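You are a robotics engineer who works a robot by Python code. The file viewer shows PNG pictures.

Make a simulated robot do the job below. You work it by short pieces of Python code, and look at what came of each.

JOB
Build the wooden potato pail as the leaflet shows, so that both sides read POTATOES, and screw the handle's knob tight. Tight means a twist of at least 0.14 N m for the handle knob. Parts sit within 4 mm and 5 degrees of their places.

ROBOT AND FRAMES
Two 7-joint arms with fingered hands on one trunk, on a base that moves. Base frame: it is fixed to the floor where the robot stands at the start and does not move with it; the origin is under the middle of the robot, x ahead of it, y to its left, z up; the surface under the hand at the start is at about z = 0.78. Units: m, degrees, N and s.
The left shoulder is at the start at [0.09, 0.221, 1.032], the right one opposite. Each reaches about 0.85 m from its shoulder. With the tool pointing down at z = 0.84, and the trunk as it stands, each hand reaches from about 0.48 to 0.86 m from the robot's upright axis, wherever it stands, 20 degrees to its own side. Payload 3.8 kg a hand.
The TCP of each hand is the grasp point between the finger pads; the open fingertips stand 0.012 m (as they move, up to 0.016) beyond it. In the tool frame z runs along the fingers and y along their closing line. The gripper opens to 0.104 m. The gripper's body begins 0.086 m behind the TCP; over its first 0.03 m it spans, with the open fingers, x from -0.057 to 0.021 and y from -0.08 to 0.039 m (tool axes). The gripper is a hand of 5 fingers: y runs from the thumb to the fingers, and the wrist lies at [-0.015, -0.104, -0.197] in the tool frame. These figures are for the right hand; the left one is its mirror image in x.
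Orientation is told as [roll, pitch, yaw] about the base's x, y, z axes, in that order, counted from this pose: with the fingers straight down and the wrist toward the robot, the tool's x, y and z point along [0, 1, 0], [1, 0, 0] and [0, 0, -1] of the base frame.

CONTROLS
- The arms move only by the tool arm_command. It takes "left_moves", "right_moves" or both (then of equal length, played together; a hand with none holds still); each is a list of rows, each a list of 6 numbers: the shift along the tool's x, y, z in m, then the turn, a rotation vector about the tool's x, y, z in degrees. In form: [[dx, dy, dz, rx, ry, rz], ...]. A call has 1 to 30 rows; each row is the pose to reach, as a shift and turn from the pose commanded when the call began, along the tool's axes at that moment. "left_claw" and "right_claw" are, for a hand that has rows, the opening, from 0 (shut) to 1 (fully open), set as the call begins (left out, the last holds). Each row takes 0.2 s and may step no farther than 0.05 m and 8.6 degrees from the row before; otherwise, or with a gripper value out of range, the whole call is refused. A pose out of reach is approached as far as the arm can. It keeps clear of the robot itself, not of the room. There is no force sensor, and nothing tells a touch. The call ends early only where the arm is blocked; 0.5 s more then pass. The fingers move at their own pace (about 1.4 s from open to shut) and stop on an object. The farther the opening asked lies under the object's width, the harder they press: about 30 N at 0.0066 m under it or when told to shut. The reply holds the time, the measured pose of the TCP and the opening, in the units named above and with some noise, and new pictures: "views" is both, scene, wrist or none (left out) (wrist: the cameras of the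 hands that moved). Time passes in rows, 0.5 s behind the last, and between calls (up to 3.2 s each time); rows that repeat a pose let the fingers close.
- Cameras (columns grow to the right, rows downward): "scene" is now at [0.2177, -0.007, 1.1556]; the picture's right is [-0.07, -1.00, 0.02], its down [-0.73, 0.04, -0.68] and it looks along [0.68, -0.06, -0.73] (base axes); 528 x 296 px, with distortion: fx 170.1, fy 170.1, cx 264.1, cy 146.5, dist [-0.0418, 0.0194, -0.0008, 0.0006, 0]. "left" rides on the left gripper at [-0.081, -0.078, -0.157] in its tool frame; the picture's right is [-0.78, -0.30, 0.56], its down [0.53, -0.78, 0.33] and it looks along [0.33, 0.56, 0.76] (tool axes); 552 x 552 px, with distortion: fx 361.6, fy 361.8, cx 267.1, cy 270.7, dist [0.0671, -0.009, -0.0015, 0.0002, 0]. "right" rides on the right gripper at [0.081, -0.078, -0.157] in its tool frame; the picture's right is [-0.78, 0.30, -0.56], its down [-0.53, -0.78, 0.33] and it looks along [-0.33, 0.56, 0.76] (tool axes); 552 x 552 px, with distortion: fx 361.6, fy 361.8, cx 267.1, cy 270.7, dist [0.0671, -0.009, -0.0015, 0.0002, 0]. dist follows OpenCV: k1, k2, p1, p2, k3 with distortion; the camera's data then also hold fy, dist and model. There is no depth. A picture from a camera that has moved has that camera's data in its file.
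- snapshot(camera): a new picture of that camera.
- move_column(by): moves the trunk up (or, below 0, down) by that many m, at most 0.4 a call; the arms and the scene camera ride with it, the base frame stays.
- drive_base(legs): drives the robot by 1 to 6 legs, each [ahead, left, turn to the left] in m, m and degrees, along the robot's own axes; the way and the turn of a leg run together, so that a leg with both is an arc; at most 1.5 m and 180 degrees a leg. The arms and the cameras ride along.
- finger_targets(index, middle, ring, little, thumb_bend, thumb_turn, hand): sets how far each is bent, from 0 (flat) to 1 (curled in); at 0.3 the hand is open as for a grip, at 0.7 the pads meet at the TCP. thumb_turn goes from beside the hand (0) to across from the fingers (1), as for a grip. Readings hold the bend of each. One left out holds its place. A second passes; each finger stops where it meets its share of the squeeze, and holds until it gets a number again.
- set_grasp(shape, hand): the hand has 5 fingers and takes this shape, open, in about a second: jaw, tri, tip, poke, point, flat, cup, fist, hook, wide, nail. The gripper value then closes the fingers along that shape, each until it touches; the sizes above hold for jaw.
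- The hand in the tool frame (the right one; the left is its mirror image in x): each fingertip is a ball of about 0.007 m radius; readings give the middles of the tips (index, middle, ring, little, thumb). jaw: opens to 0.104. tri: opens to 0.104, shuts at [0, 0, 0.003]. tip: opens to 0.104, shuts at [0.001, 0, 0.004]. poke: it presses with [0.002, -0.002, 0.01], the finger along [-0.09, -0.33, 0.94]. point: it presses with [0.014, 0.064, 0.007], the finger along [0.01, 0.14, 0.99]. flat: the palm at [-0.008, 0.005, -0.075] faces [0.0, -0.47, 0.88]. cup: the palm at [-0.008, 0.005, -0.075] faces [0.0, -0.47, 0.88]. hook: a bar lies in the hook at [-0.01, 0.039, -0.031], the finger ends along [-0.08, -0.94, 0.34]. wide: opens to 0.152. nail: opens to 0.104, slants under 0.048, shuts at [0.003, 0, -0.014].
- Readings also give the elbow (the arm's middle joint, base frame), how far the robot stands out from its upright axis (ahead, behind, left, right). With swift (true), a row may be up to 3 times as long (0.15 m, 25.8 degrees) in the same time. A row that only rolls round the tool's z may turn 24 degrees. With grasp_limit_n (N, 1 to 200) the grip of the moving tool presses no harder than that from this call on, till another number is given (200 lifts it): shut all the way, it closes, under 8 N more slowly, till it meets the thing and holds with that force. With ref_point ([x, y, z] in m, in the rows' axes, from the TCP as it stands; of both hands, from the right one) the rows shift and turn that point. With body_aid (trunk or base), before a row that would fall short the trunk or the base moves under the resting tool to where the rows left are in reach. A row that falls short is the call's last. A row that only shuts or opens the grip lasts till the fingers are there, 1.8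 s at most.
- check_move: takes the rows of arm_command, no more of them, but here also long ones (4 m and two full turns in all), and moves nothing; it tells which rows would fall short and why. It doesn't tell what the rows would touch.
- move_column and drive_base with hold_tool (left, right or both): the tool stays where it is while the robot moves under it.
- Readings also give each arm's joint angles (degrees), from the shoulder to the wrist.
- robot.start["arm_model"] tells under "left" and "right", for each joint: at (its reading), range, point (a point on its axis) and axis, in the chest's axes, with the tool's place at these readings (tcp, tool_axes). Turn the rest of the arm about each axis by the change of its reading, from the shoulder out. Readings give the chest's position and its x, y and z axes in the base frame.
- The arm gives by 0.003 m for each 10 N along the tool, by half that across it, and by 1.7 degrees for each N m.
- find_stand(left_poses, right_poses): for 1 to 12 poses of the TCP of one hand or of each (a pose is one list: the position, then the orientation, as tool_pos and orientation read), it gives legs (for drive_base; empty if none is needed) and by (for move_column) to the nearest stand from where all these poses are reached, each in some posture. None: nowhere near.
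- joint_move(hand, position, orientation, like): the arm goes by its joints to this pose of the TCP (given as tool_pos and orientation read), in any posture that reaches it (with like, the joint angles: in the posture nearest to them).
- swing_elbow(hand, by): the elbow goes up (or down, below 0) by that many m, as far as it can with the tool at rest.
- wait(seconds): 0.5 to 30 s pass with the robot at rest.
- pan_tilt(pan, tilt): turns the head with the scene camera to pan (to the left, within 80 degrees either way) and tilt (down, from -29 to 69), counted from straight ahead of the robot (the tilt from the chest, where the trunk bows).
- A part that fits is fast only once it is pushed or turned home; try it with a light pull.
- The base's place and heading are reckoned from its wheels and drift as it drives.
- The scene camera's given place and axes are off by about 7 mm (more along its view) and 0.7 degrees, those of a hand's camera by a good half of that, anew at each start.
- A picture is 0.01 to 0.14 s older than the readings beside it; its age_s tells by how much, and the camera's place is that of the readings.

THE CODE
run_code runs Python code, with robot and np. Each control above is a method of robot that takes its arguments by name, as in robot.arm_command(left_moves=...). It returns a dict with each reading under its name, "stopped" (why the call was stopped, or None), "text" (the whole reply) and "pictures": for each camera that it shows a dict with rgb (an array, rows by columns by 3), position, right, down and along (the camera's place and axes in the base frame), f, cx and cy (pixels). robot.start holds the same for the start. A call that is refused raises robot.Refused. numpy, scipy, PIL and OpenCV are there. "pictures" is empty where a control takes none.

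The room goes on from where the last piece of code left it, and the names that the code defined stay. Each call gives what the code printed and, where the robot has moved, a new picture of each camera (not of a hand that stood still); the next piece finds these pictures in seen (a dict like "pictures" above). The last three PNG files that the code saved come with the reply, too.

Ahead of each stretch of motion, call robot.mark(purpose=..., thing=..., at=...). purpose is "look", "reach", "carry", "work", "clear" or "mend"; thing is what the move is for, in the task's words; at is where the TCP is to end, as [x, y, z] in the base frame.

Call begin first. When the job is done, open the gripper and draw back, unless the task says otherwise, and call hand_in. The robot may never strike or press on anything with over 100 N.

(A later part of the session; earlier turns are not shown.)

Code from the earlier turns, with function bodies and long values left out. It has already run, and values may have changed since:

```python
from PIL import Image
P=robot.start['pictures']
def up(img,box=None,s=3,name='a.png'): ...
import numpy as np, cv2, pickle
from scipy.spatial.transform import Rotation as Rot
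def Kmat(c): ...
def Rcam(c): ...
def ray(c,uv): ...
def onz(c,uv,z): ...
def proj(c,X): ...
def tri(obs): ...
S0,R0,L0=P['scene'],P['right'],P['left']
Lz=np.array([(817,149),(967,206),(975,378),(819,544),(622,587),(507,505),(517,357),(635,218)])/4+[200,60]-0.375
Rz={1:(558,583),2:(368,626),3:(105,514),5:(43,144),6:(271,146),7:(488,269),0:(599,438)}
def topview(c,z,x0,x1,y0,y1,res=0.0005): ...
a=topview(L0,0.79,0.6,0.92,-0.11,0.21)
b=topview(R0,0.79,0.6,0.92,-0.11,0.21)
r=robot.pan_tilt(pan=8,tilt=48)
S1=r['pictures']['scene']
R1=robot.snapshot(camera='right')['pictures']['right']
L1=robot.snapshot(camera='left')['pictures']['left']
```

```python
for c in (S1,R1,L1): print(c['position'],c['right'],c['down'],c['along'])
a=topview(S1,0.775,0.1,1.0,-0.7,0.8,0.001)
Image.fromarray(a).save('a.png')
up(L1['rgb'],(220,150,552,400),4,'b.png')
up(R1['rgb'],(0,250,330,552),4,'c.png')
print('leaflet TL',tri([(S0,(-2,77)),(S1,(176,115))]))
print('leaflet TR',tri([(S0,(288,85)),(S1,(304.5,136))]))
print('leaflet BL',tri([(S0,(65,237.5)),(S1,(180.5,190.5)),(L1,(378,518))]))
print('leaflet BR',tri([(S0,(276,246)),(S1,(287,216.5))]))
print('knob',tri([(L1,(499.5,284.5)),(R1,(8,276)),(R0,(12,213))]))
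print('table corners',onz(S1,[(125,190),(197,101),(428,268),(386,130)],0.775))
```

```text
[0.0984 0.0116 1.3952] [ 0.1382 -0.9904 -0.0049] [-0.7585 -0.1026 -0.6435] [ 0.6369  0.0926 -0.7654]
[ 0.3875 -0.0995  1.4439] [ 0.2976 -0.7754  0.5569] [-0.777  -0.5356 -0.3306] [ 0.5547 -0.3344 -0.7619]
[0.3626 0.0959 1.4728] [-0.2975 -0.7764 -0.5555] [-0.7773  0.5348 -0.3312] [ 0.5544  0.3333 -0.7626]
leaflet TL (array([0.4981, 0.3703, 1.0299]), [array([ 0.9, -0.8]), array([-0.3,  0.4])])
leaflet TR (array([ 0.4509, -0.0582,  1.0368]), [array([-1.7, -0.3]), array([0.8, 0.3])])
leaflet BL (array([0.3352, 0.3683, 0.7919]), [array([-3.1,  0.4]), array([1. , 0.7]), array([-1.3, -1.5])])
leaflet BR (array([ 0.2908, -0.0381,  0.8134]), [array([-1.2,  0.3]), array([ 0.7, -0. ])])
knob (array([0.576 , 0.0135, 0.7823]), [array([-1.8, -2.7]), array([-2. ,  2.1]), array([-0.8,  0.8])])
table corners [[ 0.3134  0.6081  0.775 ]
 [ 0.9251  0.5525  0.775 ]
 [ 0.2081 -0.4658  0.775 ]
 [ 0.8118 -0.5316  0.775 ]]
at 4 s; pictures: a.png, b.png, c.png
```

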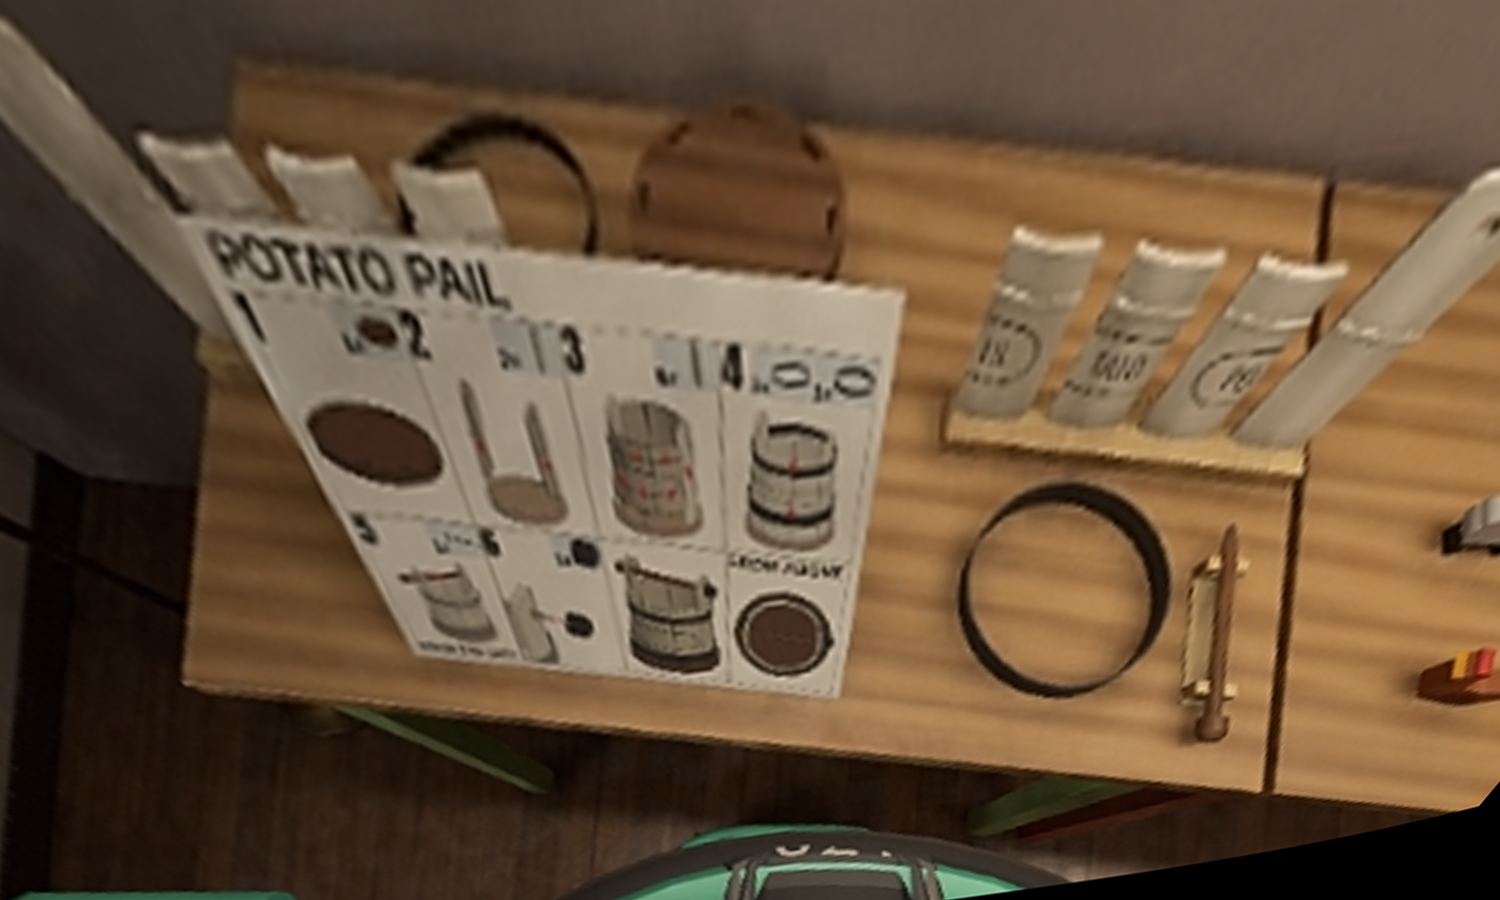

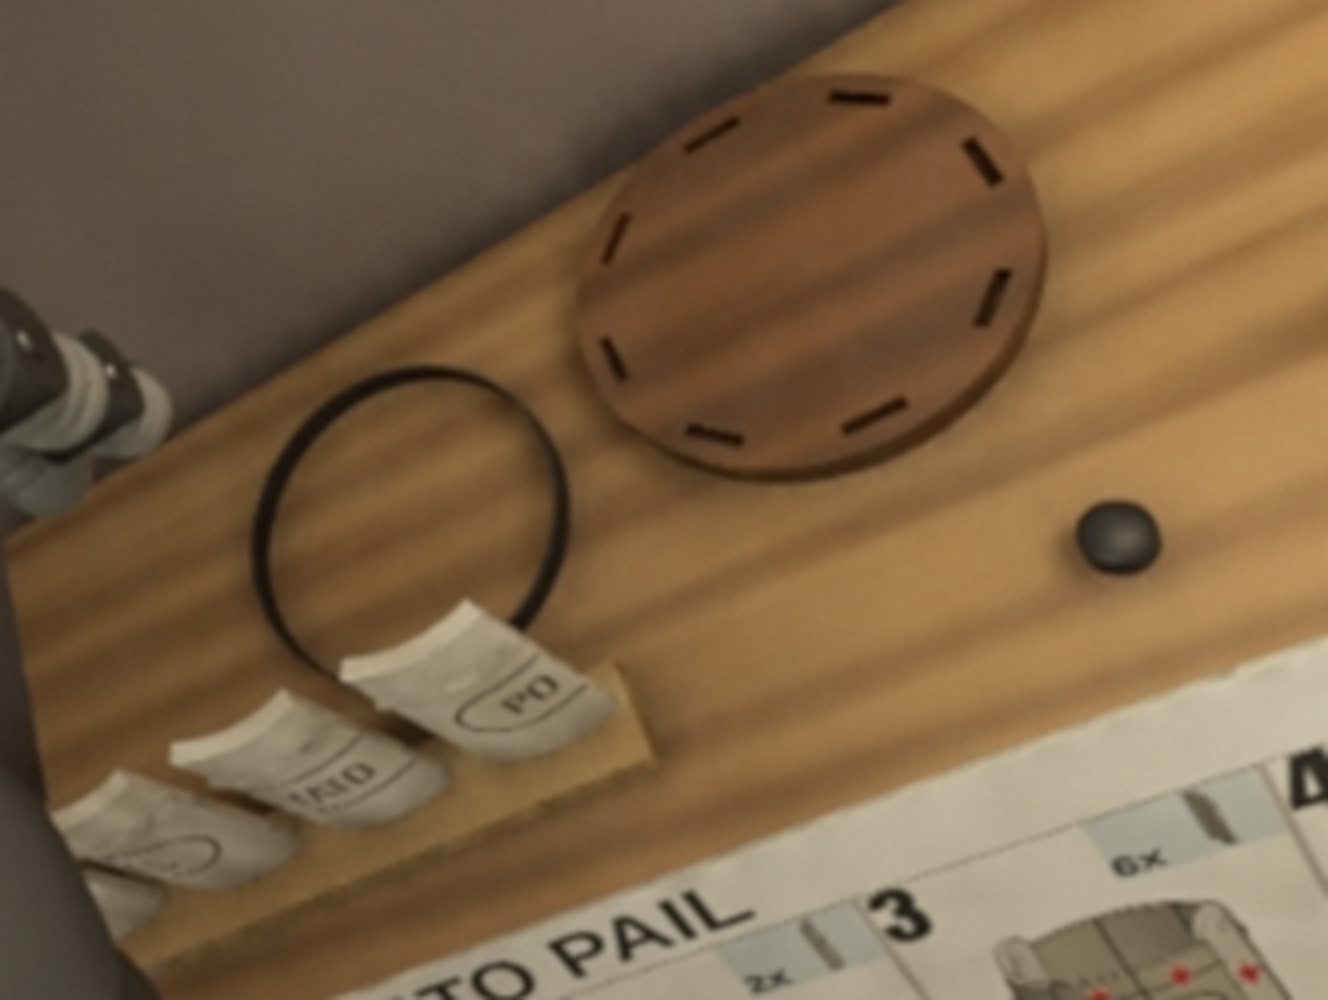

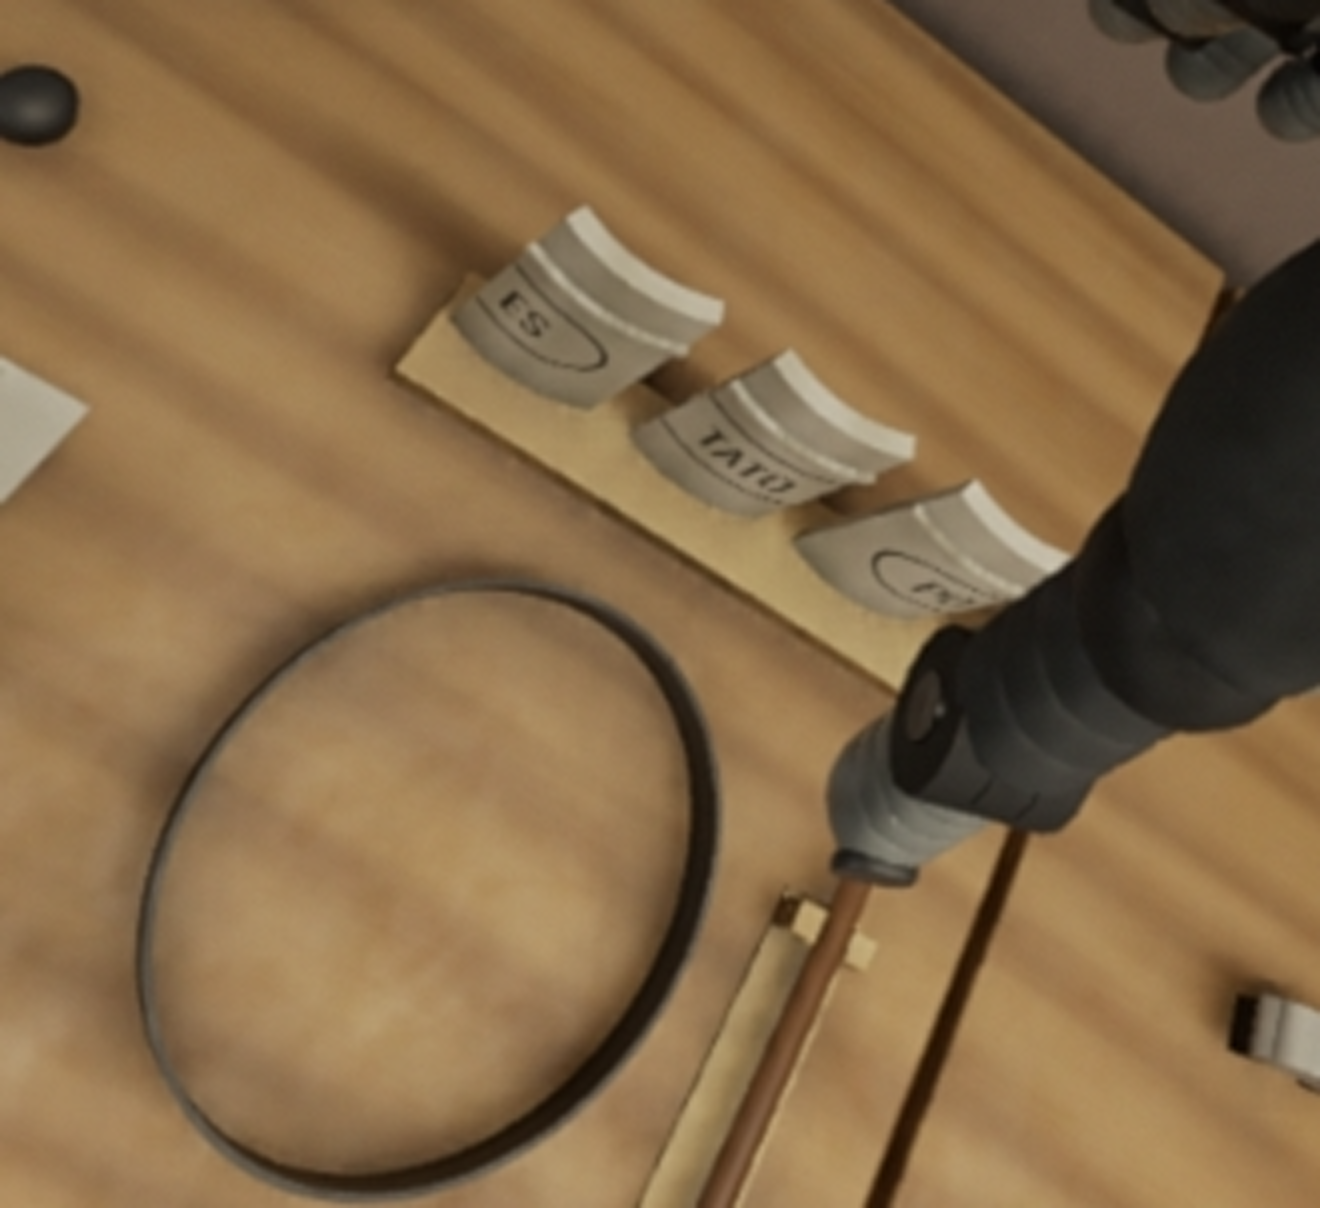

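```python
AM=robot.start['arm_model']
RT0=np.array([[0,1,0],[1,0,0],[0,0,-1.]]).T
def Rori(o): return Rot.from_euler('xyz',o,degrees=True).as_matrix()@RT0
def ori(R): return Rot.from_matrix(R@RT0.T).as_euler('xyz',degrees=True)
def rv(v): return cv2.Rodrigues(np.array(v,float))[0]
def Rz(a): return rv([0,0,np.radians(a)])
def Ry(a): return rv([0,np.radians(a),0])
def Rx(a): return rv([np.radians(a),0,0])
def logR(R): return Rot.from_matrix(R).as_rotvec()
def orth(M):
    u,s,vt=np.linalg.svd(M); return u@vt
ARM={h:dict(at=np.array(AM[h]['at']),pt=np.array(AM[h]['point']),ax=np.array([np.array(a)/np.linalg.norm(a) for a in AM[h]['axis']]),
     tcp=np.array(AM[h]['tcp']),R=orth(np.array(AM[h]['tool_axes']).T),rng=np.array(AM[h]['range'])) for h in AM}
def fk(h,q,chest,full=False):
    A=ARM[h];R=chest[1].copy();t=chest[0].copy();pts=[];axs=[]
    for i in range(7):
        pts.append(R@A['pt'][i]+t);axs.append(R@A['ax'][i])
        Ri=rv(A['ax'][i]*np.radians(q[i]-A['at'][i]))
        t=t+R@(A['pt'][i]-Ri@A['pt'][i]);R=R@Ri
    if full: return R@A['tcp']+t,R@A['R'],np.array(pts),np.array(axs)
    return R@A['tcp']+t,R@A['R']
def chest_of(r): return (np.array(r['chest position']),orth(np.array(r['chest axes']).T))
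for rr in (robot.start,r):
  for h in ('left','right'):
    p,R,pts,_=fk(h,rr[h+'_joint angles'],chest_of(rr),True); print(h,p-rr[h+'_tool_pos'],ori(R),pts[3]-rr[h+'_elbow'])
def chest_model(x,y,head,dz):
    pitch=np.interp(dz,[-0.125,0,0.22,0.252,0.331],[24.5,16.4,2.05,0,0])
    Rc=Rz(head)@Ry(pitch)
    hip=np.array([x,y,0.766+dz*0.987])+Rz(head)@np.array([-0.03,0,0])
    return hip+Rc@np.array([0,0,0.29]),Rc
def ik(h,p,R,chest,q0,it=60,w=0.02):
    A=ARM[h];q=np.array(q0,float);lo,hi=A['rng'].T
    for k in range(it):
        pp,RR,pts,axs=fk(h,q,chest,True)
        e=np.r_[p-pp,0.3*logR(R@RR.T)]
        if np.linalg.norm(e)<2e-4: break
        J=np.r_[np.cross(axs,pp-pts).T,0.3*axs.T]
        free=np.ones(7)
        for _ in range(3):
            Jf=J*free
            dq=Jf.T@np.linalg.solve(Jf@Jf.T+w*w*np.eye(6),e)
            dq=np.degrees(dq);m=np.abs(dq).max()
            if m>15:dq*=15/m
            bad=((q+dq>hi)&(q>=hi-1e-6))|((q+dq<lo)&(q<=lo+1e-6))
            if not (bad&(free>0)).any():break
            free[bad]=0
        q=np.clip(q+dq,lo,hi)
    return q,np.linalg.norm(e),pts
qn={h:np.array(r[h+'_joint angles']) for h in ('left','right')}
def best_ik(h,p,R,chest):
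    out=[]
    for q0 in [qn[h],[60,40,-30,60,30,-50,0],[70,70,-70,60,0,60,0],[70,70,-70,60,60,-60,90],[70,70,-70,60,-60,-60,-90]]:
        q,e,pts=ik(h,np.array(p),R,chest,q0)
        if e<1e-3: return q,e,pts
        out.append((q,e,pts))
    return min(out,key=lambda a:a[1])
T={'earR pick':('right',[0.565,-0.46,1.0],-5.5),'earL pick':('left',[0.66,0.56,1.0],-5.5),
 'earR put':('right',[0.753,-0.042,1.0],84.5),'earL put':('left',[0.771,0.146,1.0],-95.5),
 'L pick':('left',[0.65,0.47,0.92],-5.5),'R pick':('right',[0.575,-0.37,0.92],-5.5),
 'L+45':('left',[0.69,-0.007,0.92],39.5),'L0':('left',[0.67,0.06,0.92],-5.5),'R45':('right',[0.69,-0.007,0.92],39.5),'R90':('right',[0.753,-0.042,0.92],84.5),
 'hoop2':('left',[0.69,0.30,0.79],-5.5),'knob':('right',[0.576,0.0135,0.79],84.5),'rod':('right',[0.33,-0.40,0.81],84.5),'hoop1':('right',[0.41,-0.365,0.79],84.5)}
for bx,dz in [(0.0,0.1),(0.1,0.1),(0.1,0.16),(0.15,0.16),(0.15,0.22),(0.2,0.22)]:
    ch=chest_model(bx,0.09,-5.5,dz);print('---',bx,dz)
    for k,(h,p,yaw) in T.items():
        q,e,pts=best_ik(h,p,Rori([0,0,yaw]),ch);print(k,round(e,3),np.round(q),pts[3].round(2))
up(L1['rgb'],(380,450,552,552),6,'a.png')
up(S1['rgb'],(100,180,440,296),5,'b.png')
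```

```text
left [-0.0011 -0.0003  0.0006] [0.0024 0.1003 0.0471] [ 0.0014 -0.0013  0.0029]
right [-0.001   0.0003  0.0006] [ 0.0019  0.0007 -0.0223] [0.0009 0.0009 0.0008]
left [-0.0003  0.0006  0.0028] [-0.0173  0.1028 -0.0246] [-0.0009 -0.0004  0.0035]
right [-0.0003  0.0008  0.0004] [-0.0998  0.1985  0.0825] [0.0002 0.0021 0.0014]
--- 0.0 0.1
earR pick 0.0 [ 67.  60. -29.  72.  64. -77.  -3.] [ 0.16 -0.39  1.08]
earL pick 0.0 [ 72.  62. -35.  64.  70. -74.  -9.] [0.25 0.54 1.1 ]
earR put 0.084 [102.  -4.  -7.   3.  42. -85. -84.] [ 0.33 -0.14  1.15]
earL put 0.08 [ 96.  10. -47.  23.  84. -88. -79.] [0.37 0.28 1.17]
L pick 0.0 [ 59.  65. -40.  83.  66. -63.  10.] [0.23 0.55 1.07]
R pick 0.0 [ 56.  59. -33.  86.  59. -68.  14.] [ 0.15 -0.39  1.05]
L+45 0.011 [ 95. -23. -76.  13.  37. -82.  83.] [0.32 0.14 1.13]
L0 0.0 [ 80.  16. -64.  72.  37. -78.  49.] [0.36 0.33 1.06]
R45 0.0 [ 80.  11. -51.  51.  63. -67. -16.] [ 0.31 -0.2   1.06]
R90 0.081 [ 100.    7. -103.   23.  -40.   70.   98.] [ 0.33 -0.13  1.13]
hoop2 0.0 [ 61.  42. -54.  74.  44. -55.  29.] [0.29 0.46 1.01]
knob 0.0 [ 65.  16. -54.  60.  81. -73. -62.] [ 0.28 -0.22  0.99]
rod 0.0 [  32.   89.  -44.   86.  129.  -75. -106.] [ 0.04 -0.43  1.13]
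hoop1 0.0 [ 34.  63. -25.  75. 103. -88. -95.] [ 0.1  -0.4   1.02]
--- 0.1 0.1
earR pick 0.0 [ 36.  92. -19.  95.  89. -60.   5.] [ 0.13 -0.43  1.15]
earL pick 0.0 [ 52.  92. -34.  92.  91. -60.   1.] [0.23 0.59 1.15]
earR put 0.0 [100.   0. -46.  13.  83. -92. -77.] [ 0.43 -0.15  1.17]
earL put 0.0 [ 98.   8. -48.  20.  87. -95. -78.] [0.47 0.3  1.15]
L pick 0.0 [ 45.  91. -40. 108.  76. -50.  22.] [0.23 0.59 1.15]
R pick 0.0 [ 32.  87. -25. 109.  72. -54.  25.] [ 0.14 -0.43  1.13]
L+45 0.0 [  84.   -4.  -72.   64.   31. -108.   99.] [0.46 0.23 1.08]
L0 0.0 [ 75.  25. -66. 100.  36. -89.  62.] [0.44 0.38 1.04]
R45 0.0 [ 68.  27. -51.  89.  59. -73.   1.] [ 0.37 -0.27  1.02]
R90 0.0 [ 90.   3. -47.  20.  83. -86. -79.] [ 0.43 -0.16  1.12]
hoop2 0.0 [ 49.  57. -53. 102.  39. -58.  44.] [0.33 0.52 1.02]
knob 0.0 [ 53.  31. -54.  92.  78. -71. -47.] [ 0.32 -0.29  0.96]
rod 0.0 [  55.  107.  -79.  101.  137.  -67. -117.] [ 0.07 -0.42  1.19]
hoop1 0.0 [  34.   93.  -52.   95.  132.  -66. -106.] [ 0.13 -0.43  1.14]
--- 0.1 0.16
earR pick 0.0 [ 33.  84. -25.  92.  82. -56.   5.] [ 0.13 -0.43  1.18]
earL pick 0.0 [ 46.  87. -40.  89.  87. -53.   1.] [0.23 0.59 1.2 ]
earR put 0.015 [ 94.  -3. -69.   3. 106. -85. -86.] [ 0.41 -0.16  1.2 ]
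earL put 0.013 [ 94.   2. -69.   4. 106. -88. -89.] [0.45 0.3  1.2 ]
L pick 0.0 [ 40.  83. -45. 101.  69. -46.  23.] [0.24 0.59 1.17]
R pick 0.0 [ 30.  78. -32. 102.  64. -51.  24.] [ 0.15 -0.42  1.15]
L+45 0.0 [ 76.  -7. -75.  54.  27. -99.  99.] [0.43 0.22 1.12]
L0 0.0 [ 67.  24. -69.  93.  31. -81.  62.] [0.42 0.38 1.08]
R45 0.0 [ 62.  25. -55.  81.  58. -64.  -3.] [ 0.34 -0.26  1.07]
R90 0.02 [ 78.   0. -26.  21.  60. -84. -83.] [ 0.41 -0.13  1.18]
hoop2 0.0 [ 45.  51. -58.  90.  35. -50.  44.] [0.32 0.5  1.06]
knob 0.0 [ 49.  27. -58.  80.  79. -65. -56.] [ 0.3  -0.26  1.02]
rod 0.0 [  46.   96.  -80.   92.  137.  -63. -120.] [ 0.09 -0.43  1.21]
hoop1 0.0 [  23.   80.  -46.   84.  123.  -67. -107.] [ 0.13 -0.42  1.15]
--- 0.15 0.16
earR pick 0.0 [ 35. 102. -39. 101.  96. -41.   4.] [ 0.14 -0.42  1.26]
earL pick 0.0 [ 47. 101. -49. 100.  95. -44.   2.] [0.23 0.6  1.25]
earR put 0.0 [ 78.  15. -47.  49.  85. -89. -65.] [ 0.44 -0.22  1.14]
earL put 0.0 [ 78.  20. -49.  49.  89. -89. -67.] [0.49 0.36 1.14]
L pick 0.0 [ 37.  95. -49. 112.  69. -37.  30.] [0.25 0.6  1.22]
R pick 0.0 [ 23.  94. -35. 112.  67. -38.  33.] [ 0.16 -0.43  1.22]
L+45 0.0 [  73.   -2.  -76.   70.   28. -107.  105.] [0.48 0.24 1.1 ]
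L0 0.0 [ 64.  27. -70. 104.  29. -86.  68.] [0.46 0.39 1.07]
R45 0.0 [ 57.  32. -54.  95.  55. -66.   4.] [ 0.37 -0.29  1.06]
R90 0.0 [ 72.  14. -49.  44.  84. -82. -71.] [ 0.43 -0.21  1.11]
hoop2 0.0 [ 39.  58. -57. 102.  31. -51.  52.] [0.34 0.53 1.07]
knob 0.0 [ 43.  34. -58.  93.  76. -63. -50.] [ 0.32 -0.29  1.01]
rod 0.0 [  56.  103.  -94.   97.  138.  -61. -125.] [ 0.11 -0.42  1.23]
hoop1 0.0 [  34.   91.  -67.   92.  133.  -59. -114.] [ 0.16 -0.43  1.19]
--- 0.15 0.22
earR pick 0.0 [ 25.  93. -38.  95.  88. -39.   6.] [ 0.14 -0.43  1.28]
earL pick 0.0 [ 39.  93. -51.  94.  89. -39.   3.] [0.24 0.6  1.28]
earR put 0.0 [ 75.   8. -50.  31.  85. -83. -76.] [ 0.43 -0.18  1.2 ]
earL put 0.0 [ 75.  13. -52.  32.  89. -84. -79.] [0.48 0.33 1.2 ]
L pick 0.0 [ 32.  85. -53. 104.  61. -35.  31.] [0.26 0.59 1.24]
R pick 0.0 [ 20.  82. -38. 104.  59. -38.  31.] [ 0.16 -0.42  1.22]
L+45 0.0 [ 66.  -5. -79.  57.  25. -97. 105.] [0.45 0.23 1.15]
L0 0.0 [ 57.  25. -74.  95.  25. -77.  68.] [0.43 0.38 1.12]
R45 0.0 [ 51.  29. -58.  85.  55. -58.  -1.] [ 0.35 -0.27  1.11]
R90 0.005 [ 76.   2. -73.  11. 109. -74. -91.] [ 0.43 -0.14  1.2 ]
hoop2 0.0 [ 36.  50. -62.  88.  27. -44.  51.] [0.34 0.5  1.11]
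knob 0.0 [ 40.  28. -62.  78.  79. -57. -60.] [ 0.31 -0.26  1.07]
rod 0.0 [  48.   92.  -96.   86.  142.  -57. -130.] [ 0.13 -0.42  1.25]
hoop1 0.0 [  25.   78.  -62.   79.  129.  -60. -117.] [ 0.17 -0.42  1.2 ]
--- 0.2 0.22
earR pick 0.0 [ 31. 105. -52. 104.  96. -29.   4.] [ 0.16 -0.42  1.33]
earL pick 0.0 [ 42. 104. -61. 105.  93. -31.   4.] [0.25 0.6  1.32]
earR put 0.0 [ 64.  22. -49.  61.  85. -83. -63.] [ 0.45 -0.24  1.16]
earL put 0.0 [ 65.  26. -52.  62.  90. -83. -65.] [0.5  0.39 1.16]
L pick 0.0 [ 31.  95. -59. 113.  54. -29.  42.] [0.28 0.6  1.28]
R pick 0.0 [ 17.  95. -45. 112.  55. -28.  43.] [ 0.19 -0.43  1.28]
L+45 0.0 [  63.   -1.  -80.   72.   25. -104.  111.] [0.49 0.25 1.13]
L0 0.0 [ 55.  28. -76. 105.  22. -82.  73.] [0.47 0.4  1.11]
R45 0.0 [ 46.  36. -58.  99.  51. -59.   6.] [ 0.37 -0.3   1.1 ]
R90 0.0 [ 59.  19. -52.  54.  85. -76. -70.] [ 0.44 -0.23  1.13]
hoop2 0.0 [ 30.  56. -62.  99.  21. -45.  60.] [0.36 0.53 1.12]
knob 0.0 [ 34.  35. -62.  91.  75. -55. -54.] [ 0.33 -0.29  1.06]
rod 0.0 [  59.   98. -111.   91.  142.  -55. -134.] [ 0.15 -0.42  1.27]
hoop1 0.0 [  35.   86.  -82.   87.  138.  -53. -124.] [ 0.2  -0.42  1.23]
at 4 s; pictures: a.png, b.png
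```

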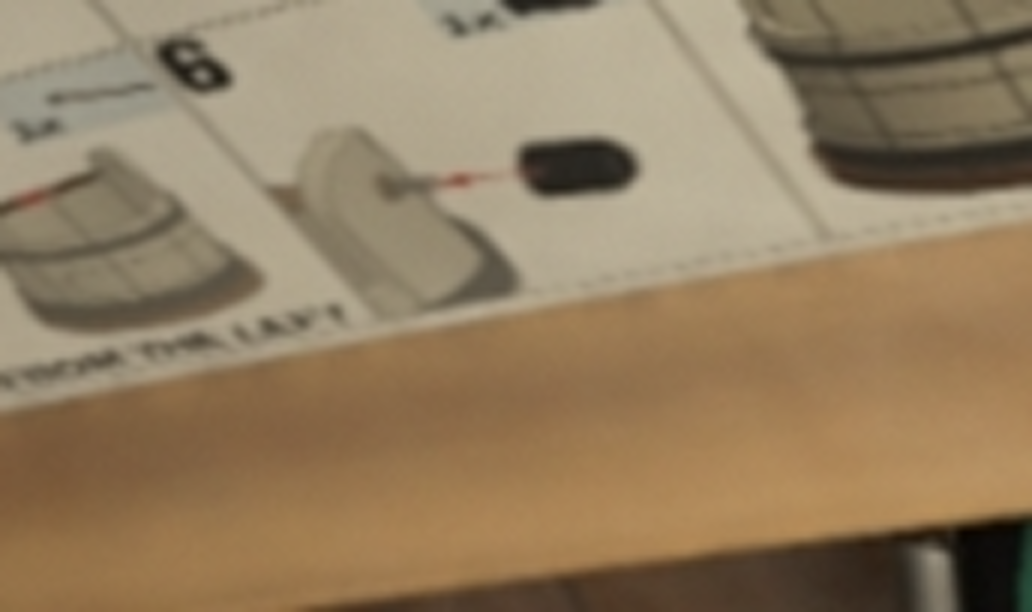

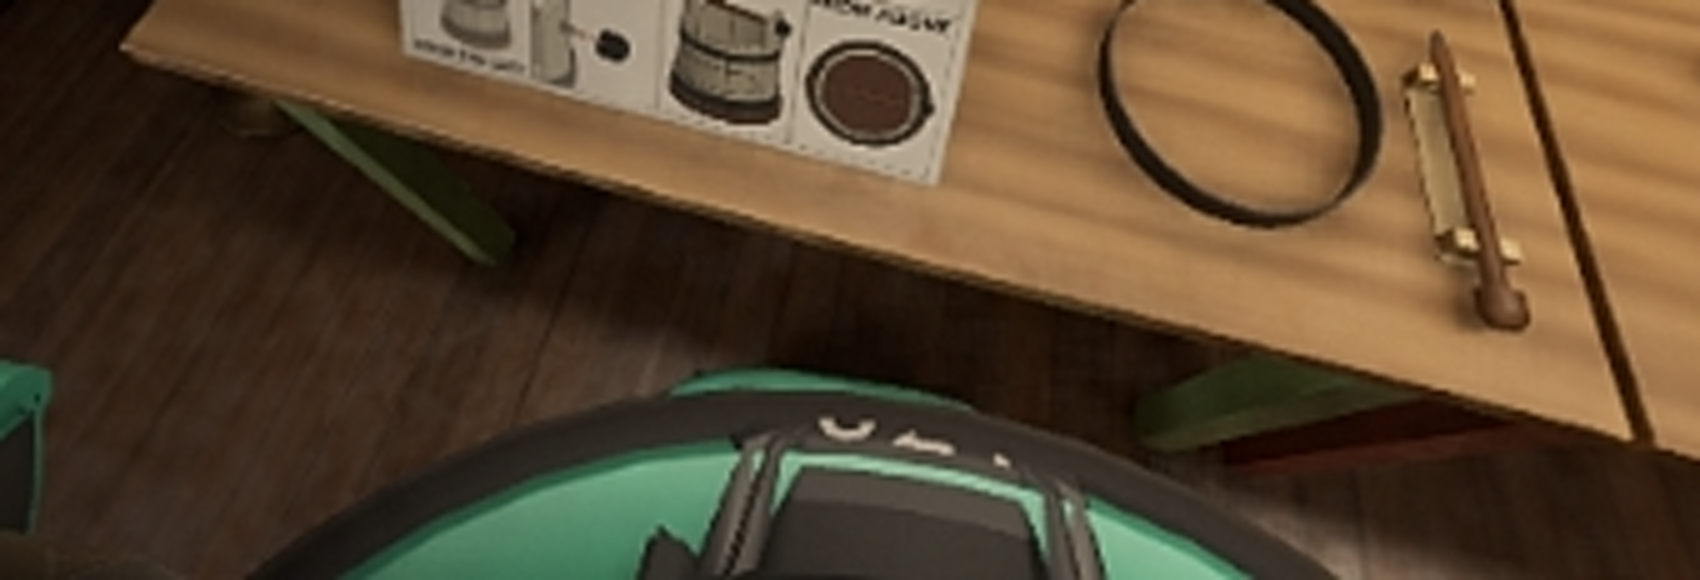

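```python
print('legs',onz(S1,[(198,233),(202,228),(330,268),(328,261),(346,273)],0.0))
for z in (0.0,0.2,0.4,0.6,0.775,1.0,1.15): print(z,onz(S1,[(240,255),(263,254.5),(291,260)],z).round(3).tolist(),onz(L1,[(535,543),(551,540)],z).round(3).tolist())
CMD={h:(np.array(r[h+'_tool_pos']),Rori(r[h+'_orientation'])) for h in ('left','right')}
def row(h,p,R):
    p0,Rr=CMD[h]
    return list(Rr.T@(np.array(p)-p0))+list(np.degrees(logR(Rr.T@R)))
rows=[row('right',[0.35,-0.1,0.9],Rori([0,0,90]))]
for x in np.arange(0.3,-0.11,-0.02): rows.append(row('right',[x,0.0,0.76],Rori([0,30,90])))
c=robot.check_move(right_moves=rows);print(c['text'])
```

```text
legs [[ 0.3405  0.5599  0.    ]
 [ 0.3794  0.5426  0.    ]
 [ 0.2541 -0.4097  0.    ]
 [ 0.2932 -0.4     0.    ]
 [ 0.24   -0.5126  0.    ]]
0.0 [[0.246, 0.211, 0.0], [0.272, 0.051, 0.0], [0.265, -0.146, 0.0]] [[0.141, 0.277, 0.0], [0.139, 0.237, 0.0]]
0.2 [[0.225, 0.182, 0.2], [0.247, 0.045, 0.2], [0.242, -0.124, 0.2]] [[0.171, 0.252, 0.2], [0.169, 0.217, 0.2]]
0.4 [[0.204, 0.154, 0.4], [0.222, 0.04, 0.4], [0.218, -0.101, 0.4]] [[0.201, 0.228, 0.4], [0.2, 0.198, 0.4]]
0.6 [[0.183, 0.125, 0.6], [0.197, 0.034, 0.6], [0.194, -0.078, 0.6]] [[0.231, 0.203, 0.6], [0.23, 0.179, 0.6]]
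0.775 [[0.164, 0.1, 0.775], [0.175, 0.029, 0.775], [0.173, -0.059, 0.775]] [[0.257, 0.182, 0.775], [0.257, 0.163, 0.775]]
1.0 [[0.14, 0.068, 1.0], [0.148, 0.023, 1.0], [0.146, -0.033, 1.0]] [[0.291, 0.154, 1.0], [0.291, 0.141, 1.0]]
1.15 [[0.124, 0.047, 1.15], [0.129, 0.018, 1.15], [0.128, -0.016, 1.15]] [[0.314, 0.136, 1.15], [0.314, 0.127, 1.15]]
right hand would fall short: row 9, 10, 11, 12, 13, 14, 15, 16, 17, 18, 19, 20, 21, 22 (row 9: the arm would meet the robot's body; short by 0.014 m and 0.0 degrees; no clear posture reaches the last pose from here; it does with the base 0.1 m ahead and 0.0 to the left and the trunk moved by -0.3; with body_aid the robot looks for a place from which the rows are in reach)
right fingertips at the last pose, as now bent (base frame): [[-0.101, 0.049, 0.725], [-0.084, 0.049, 0.724], [-0.067, 0.051, 0.727], [-0.053, 0.059, 0.745], [-0.096, -0.052, 0.784]]
at 4 s; pictures: scene
```

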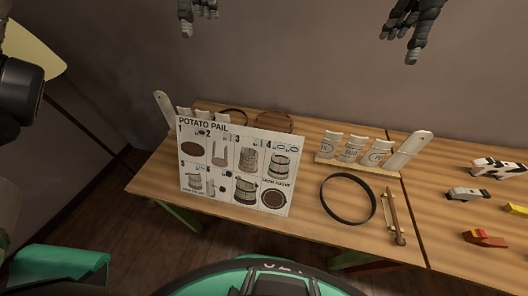

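```python
import re
for z in (0.70,0.76,0.82,0.9,1.0):
  for y in (0.0,):
    rows=[row('right',[0.35,-0.1,0.9],Rori([0,0,90]))]
    xs=np.arange(0.24,-0.05,-0.01)[:28]
    for x in xs: rows.append(row('right',[x,y,z],Rori([50,0,90])))
    c=robot.check_move(right_moves=rows);t=c['text'].split('\n')[0]
    m=re.search(r'\(row (\d+): (.*?degrees)',t)
    print(z,y,(xs[int(m.group(1))-2],m.group(2)) if m else t)
```

```text
0.7 0.0 (np.float64(0.15999999999999992), "the arm would meet the robot's body; short by 0.009 m and 0.0 degrees")
0.76 0.0 (np.float64(0.15999999999999992), "the arm would meet the robot's body; short by 0.009 m and 0.0 degrees")
0.82 0.0 (np.float64(0.1299999999999999), "the arm would meet the robot's body; short by 0.012 m and 0.0 degrees")
0.9 0.0 every row is in reach
1.0 0.0 (np.float64(0.029999999999999805), "the arm would meet the robot's body; short by 0.011 m and 0.0 degrees")
at 4 s; pictures: scene
```

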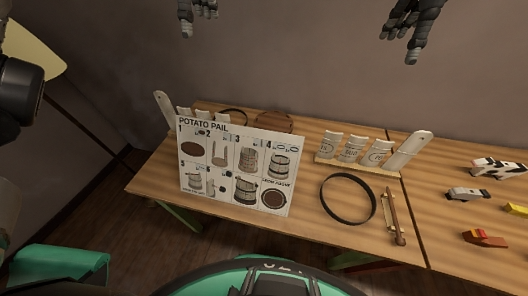

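```python
def probe(z,y,o=[50,0,90],x0=0.24):
    rows=[row('right',[0.35,-0.1,0.9],Rori([0,0,90]))]
    xs=np.arange(x0,-0.2,-0.01)[:28]
    for x in xs: rows.append(row('right',[x,y,z],Rori(o)))
    c=robot.check_move(right_moves=rows);t=c['text'].split('\n')[0]
    m=re.search(r'\(row (\d+): (.*?); short by ([\d.]+)',t)
    return (round(xs[int(m.group(1))-2]+float(m.group(3)),3),m.group(2)[:40]) if m else t
for z in (0.52,0.56,0.6,0.64,0.68,0.72,0.74,0.76,0.78,0.80,0.82,0.84,0.86,0.88,0.92,0.96):
    print(z,probe(z,0.0),probe(z,-0.06))
```

```text
0.52 (np.float64(0.362), 'the arm is stretched') (np.float64(0.355), 'the arm is stretched')
0.56 (np.float64(0.33), 'the arm is stretched') (np.float64(0.322), 'the arm is stretched')
0.6 (np.float64(0.299), 'the arm is stretched') (np.float64(0.291), 'the arm is stretched')
0.64 (np.float64(0.27), 'the arm is stretched') (np.float64(0.261), 'the arm is stretched')
0.68 (np.float64(0.168), "the arm would meet the robot's body") (np.float64(0.168), "the arm would meet the robot's body")
0.72 (np.float64(0.169), "the arm would meet the robot's body") (np.float64(0.169), "the arm would meet the robot's body")
0.74 (np.float64(0.169), "the arm would meet the robot's body") (np.float64(0.169), "the arm would meet the robot's body")
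0.76 (np.float64(0.169), "the arm would meet the robot's body") (np.float64(0.169), "the arm would meet the robot's body")
0.78 (np.float64(0.169), "the arm would meet the robot's body") (np.float64(0.169), "the arm would meet the robot's body")
0.8 (np.float64(0.162), "the arm would meet the robot's body") (np.float64(0.162), "the arm would meet the robot's body")
0.82 (np.float64(0.142), "the arm would meet the robot's body") (np.float64(0.142), "the arm would meet the robot's body")
0.84 (np.float64(0.122), "the arm would meet the robot's body") (np.float64(0.125), "the arm would meet the robot's body")
0.86 (np.float64(0.108), "the arm would meet the robot's body") (np.float64(0.108), "the arm would meet the robot's body")
0.88 every row is in reach (np.float64(0.07), "the arm would meet the robot's body")
0.92 (np.float64(-0.012), "the arm would meet the robot's body") (np.float64(0.04), "the arm would meet the robot's body")
0.96 (np.float64(0.024), "the arm would meet the robot's body") (np.float64(0.024), "the arm would meet the robot's body")
at 4 s; pictures: scene
```

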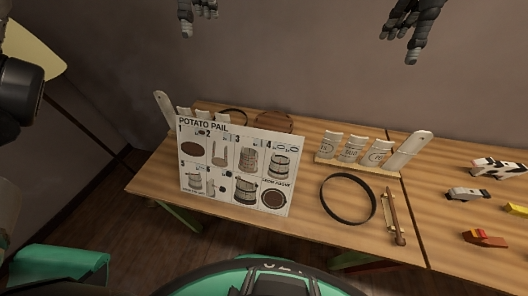

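```python
robot.mark(purpose="reach",thing="ear staves (trunk up, so that the base can come near the table)",at=[0.44,0.18,1.415])
r=robot.move_column(by=0.10)
print(r['text'])
CMD={h:(np.array(r[h+'_tool_pos']),Rori(r[h+'_orientation'])) for h in ('left','right')}
def probe(z,y,o=[50,0,90],x0=0.2):
    rows=[row('right',[0.3,-0.1,1.0],Rori([0,0,90]))]
    xs=np.arange(x0,-0.2,-0.01)[:28]
    for x in xs: rows.append(row('right',[x,y,z],Rori(o)))
    c=robot.check_move(right_moves=rows);t=c['text'].split('\n')[0]
    m=re.search(r'\(row (\d+): (.*?); short by ([\d.]+)',t)
    return (round(float(xs[int(m.group(1))-2])+float(m.group(3)),3),m.group(2)[:40]) if m else t
for z in (0.68,0.72,0.74,0.76,0.78,0.80,0.82,0.84,0.86,0.88,0.92,0.96,1.0,1.05,1.1):
    print(z,probe(z,0.0,[35,0,90]),probe(z,-0.06))
S2=robot.snapshot(camera='scene')['pictures']['scene'];R2=robot.snapshot(camera='right')['pictures']['right'];L2=robot.snapshot(camera='left')['pictures']['left']
up(S2['rgb'],None,3,'a.png')
```

```text
t: 6.2
left_tool_pos: [0.4406, 0.1771, 1.416]
left_orientation: [0.2, 0.2, -0.1]
left_opening: 0.1036
left_shape: jaw
left_bend: [0.3, 0.3, 0.3, 0.3, 0.3, 0.97]
left_fingertips: [[-0.0057, 0.0582, 0.0024], [0.0116, 0.0588, 0.0041], [0.0279, 0.0595, -0.0002], [0.0432, 0.057, -0.019], [-0.0005, -0.0584, 0.0018]]
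left_joint angles: [85.0, 42.3, -40.8, 110.4, 65.9, -115.1, 49.3]
left_elbow: [0.2363, 0.403, 1.3778]
right_tool_pos: [0.4645, -0.1792, 1.3875]
right_orientation: [-0.1, 0.4, 0.0]
right_opening: 0.1037
right_shape: jaw
right_bend: [0.3, 0.3, 0.3, 0.3, 0.3, 0.97]
right_fingertips: [[0.0061, 0.0581, 0.003], [-0.0103, 0.059, 0.0042], [-0.0282, 0.0588, -0.0005], [-0.0435, 0.0571, -0.0184], [0.0004, -0.0589, 0.0022]]
right_joint angles: [76.2, 38.8, -35.4, 109.5, 57.2, -115.2, 44.5]
right_elbow: [0.2456, -0.3904, 1.3428]
trunk travel left (down, up): [-0.445, 0.011]
robot x, y, heading: [-0.0006, 0.0003, 0.2]
stands out: [0.54, 0.316, 0.483, 0.47]
chest position: [-0.0287, -0.0003, 1.3771]
chest axes: [[1.0, 0.0, -0.0006], [0.0, 1.0, 0.0], [0.0006, 0.0, 1.0]]
head pan, tilt: [8.0, 47.9]
0.68 (0.216, 'the arm is stretched') (0.249, 'the arm is stretched')
0.72 (0.17, "the arm would meet the robot's body") (0.221, 'the arm is stretched')
0.74 (0.169, "the arm would meet the robot's body") (0.205, 'the arm is stretched')
0.76 (0.169, "the arm would meet the robot's body") (0.169, "the arm would meet the robot's body")
0.78 (0.17, "the arm would meet the robot's body") (0.17, "the arm would meet the robot's body")
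0.8 (0.17, "the arm would meet the robot's body") (0.17, "the arm would meet the robot's body")
0.82 (0.17, "the arm would meet the robot's body") (0.17, "the arm would meet the robot's body")
0.84 (0.17, "the arm would meet the robot's body") (0.17, "the arm would meet the robot's body")
0.86 (0.151, "the arm would meet the robot's body") (0.156, "the arm would meet the robot's body")
0.88 (0.09, "the arm would meet the robot's body") (0.089, "the arm would meet the robot's body")
0.92 (0.078, "the arm would meet the robot's body") (0.08, "the arm would meet the robot's body")
0.96 (-0.042, "the arm would meet the robot's body") (0.043, "the arm would meet the robot's body")
1.0 (-0.002, "the arm would meet the robot's body") (0.025, "the arm would meet the robot's body")
1.05 (0.023, "the arm would meet the robot's body") (0.015, "the arm would meet the robot's body")
1.1 (0.069, 'joint 4 at its end (1 is at the shoulder') (0.042, "the arm would meet the robot's body")
at 6 s; pictures: scene, right, left, a.png
```

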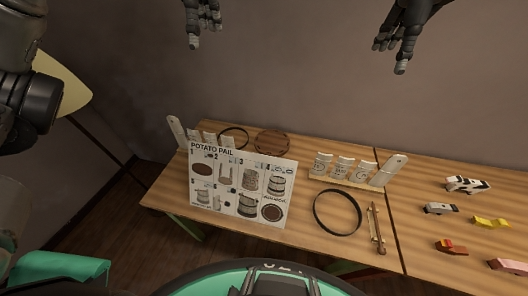

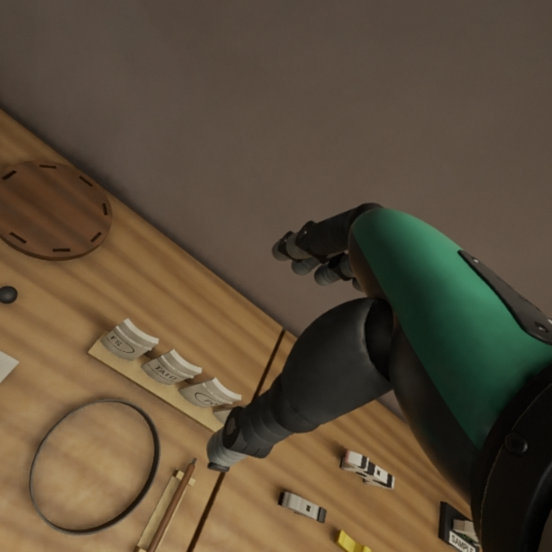

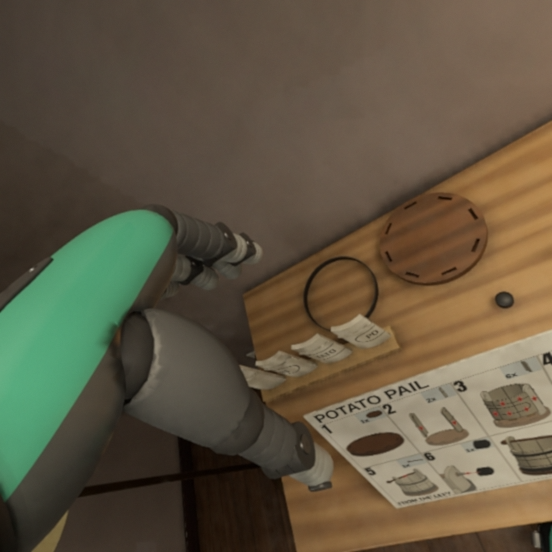

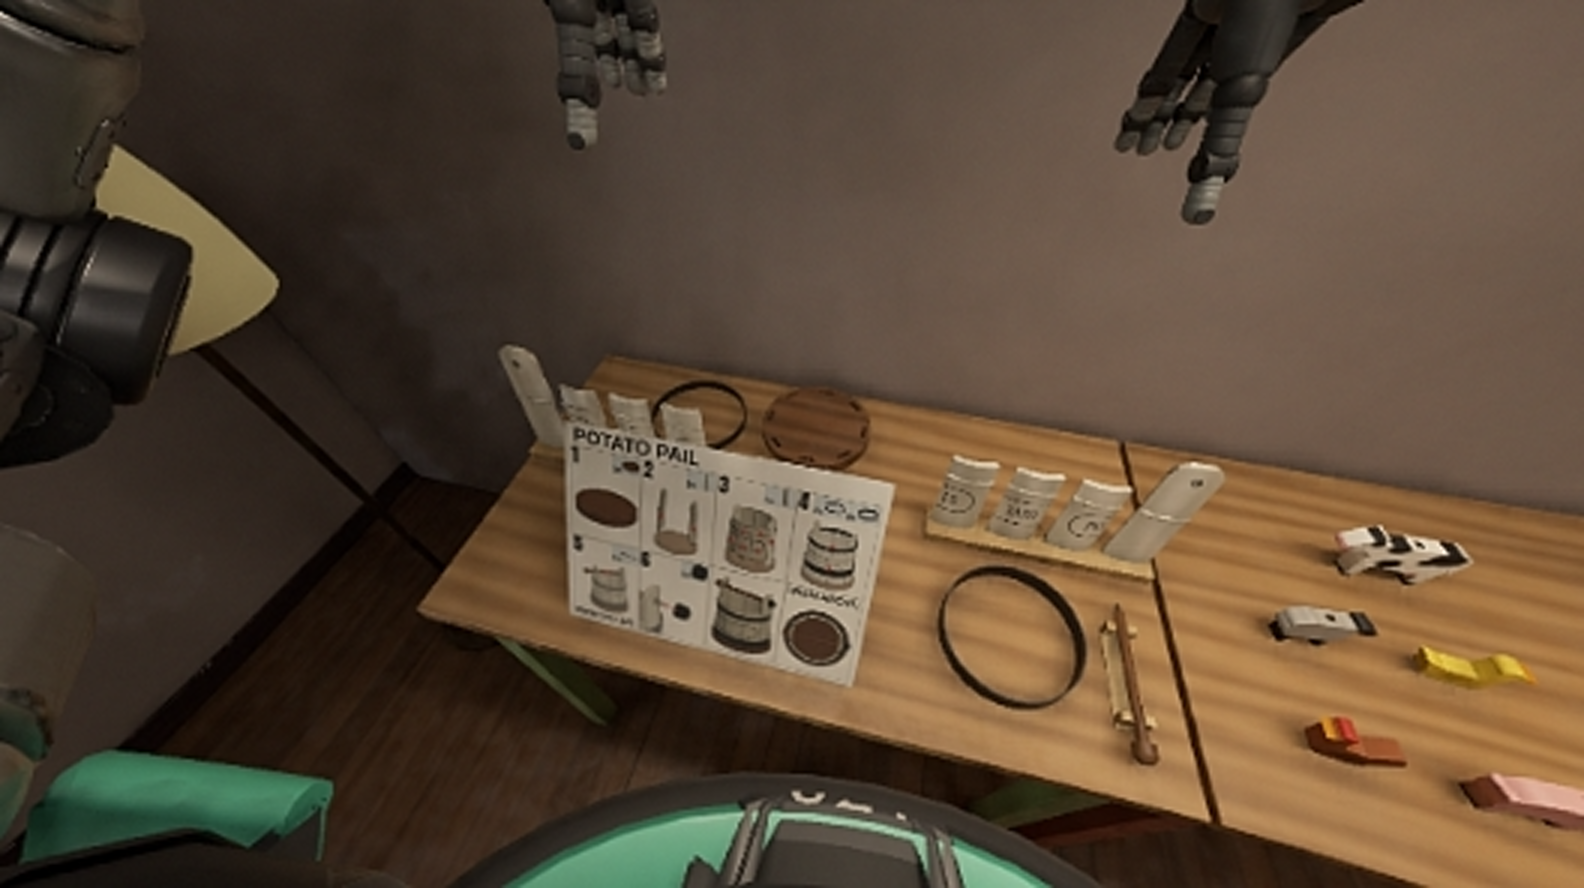

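```python
def grid(im,x1,y1,res,step=0.05):
    im=im.copy();H,W=im.shape[:2]
    for x in np.arange(np.floor(x1/step)*step,x1-H*res,-step):
        v=int(round((x1-x)/res));cv2.line(im,(0,v),(W,v),(0,255,255),1);cv2.putText(im,'%.2f'%x,(2,v-2),0,0.4,(255,255,255),1)
    for y in np.arange(np.floor(y1/step)*step,y1-W*res,-step):
        u=int(round((y1-y)/res));cv2.line(im,(u,0),(u,H),(0,255,255),1);cv2.putText(im,'%.2f'%y,(u+2,10),0,0.4,(255,255,255),1)
    return im
ims=[grid(topview(c,0.775,0.2,0.36,-0.3,0.5,0.0006),0.36,0.5,0.0006) for c in (L1,L2,S0,S1,S2)]
Image.fromarray(np.vstack(ims)).save('a.png')
ims=[grid(topview(c,0.775,0.3,0.95,-0.55,0.65,0.001),0.95,0.65,0.001,0.1) for c in (L2,R2)]
Image.fromarray(np.vstack(ims)).save('b.png')
print('rack corner',tri([(R0,(135.5,312)),(R1,(98,342.5)),(R2,(87.5,353))]))
```

```text
rack corner (array([ 0.5535, -0.1524,  0.7612]), [array([-0.2, -0.5]), array([0.2, 1. ]), array([-0. , -0.5])])
at 6 s; pictures: a.png, b.png
```

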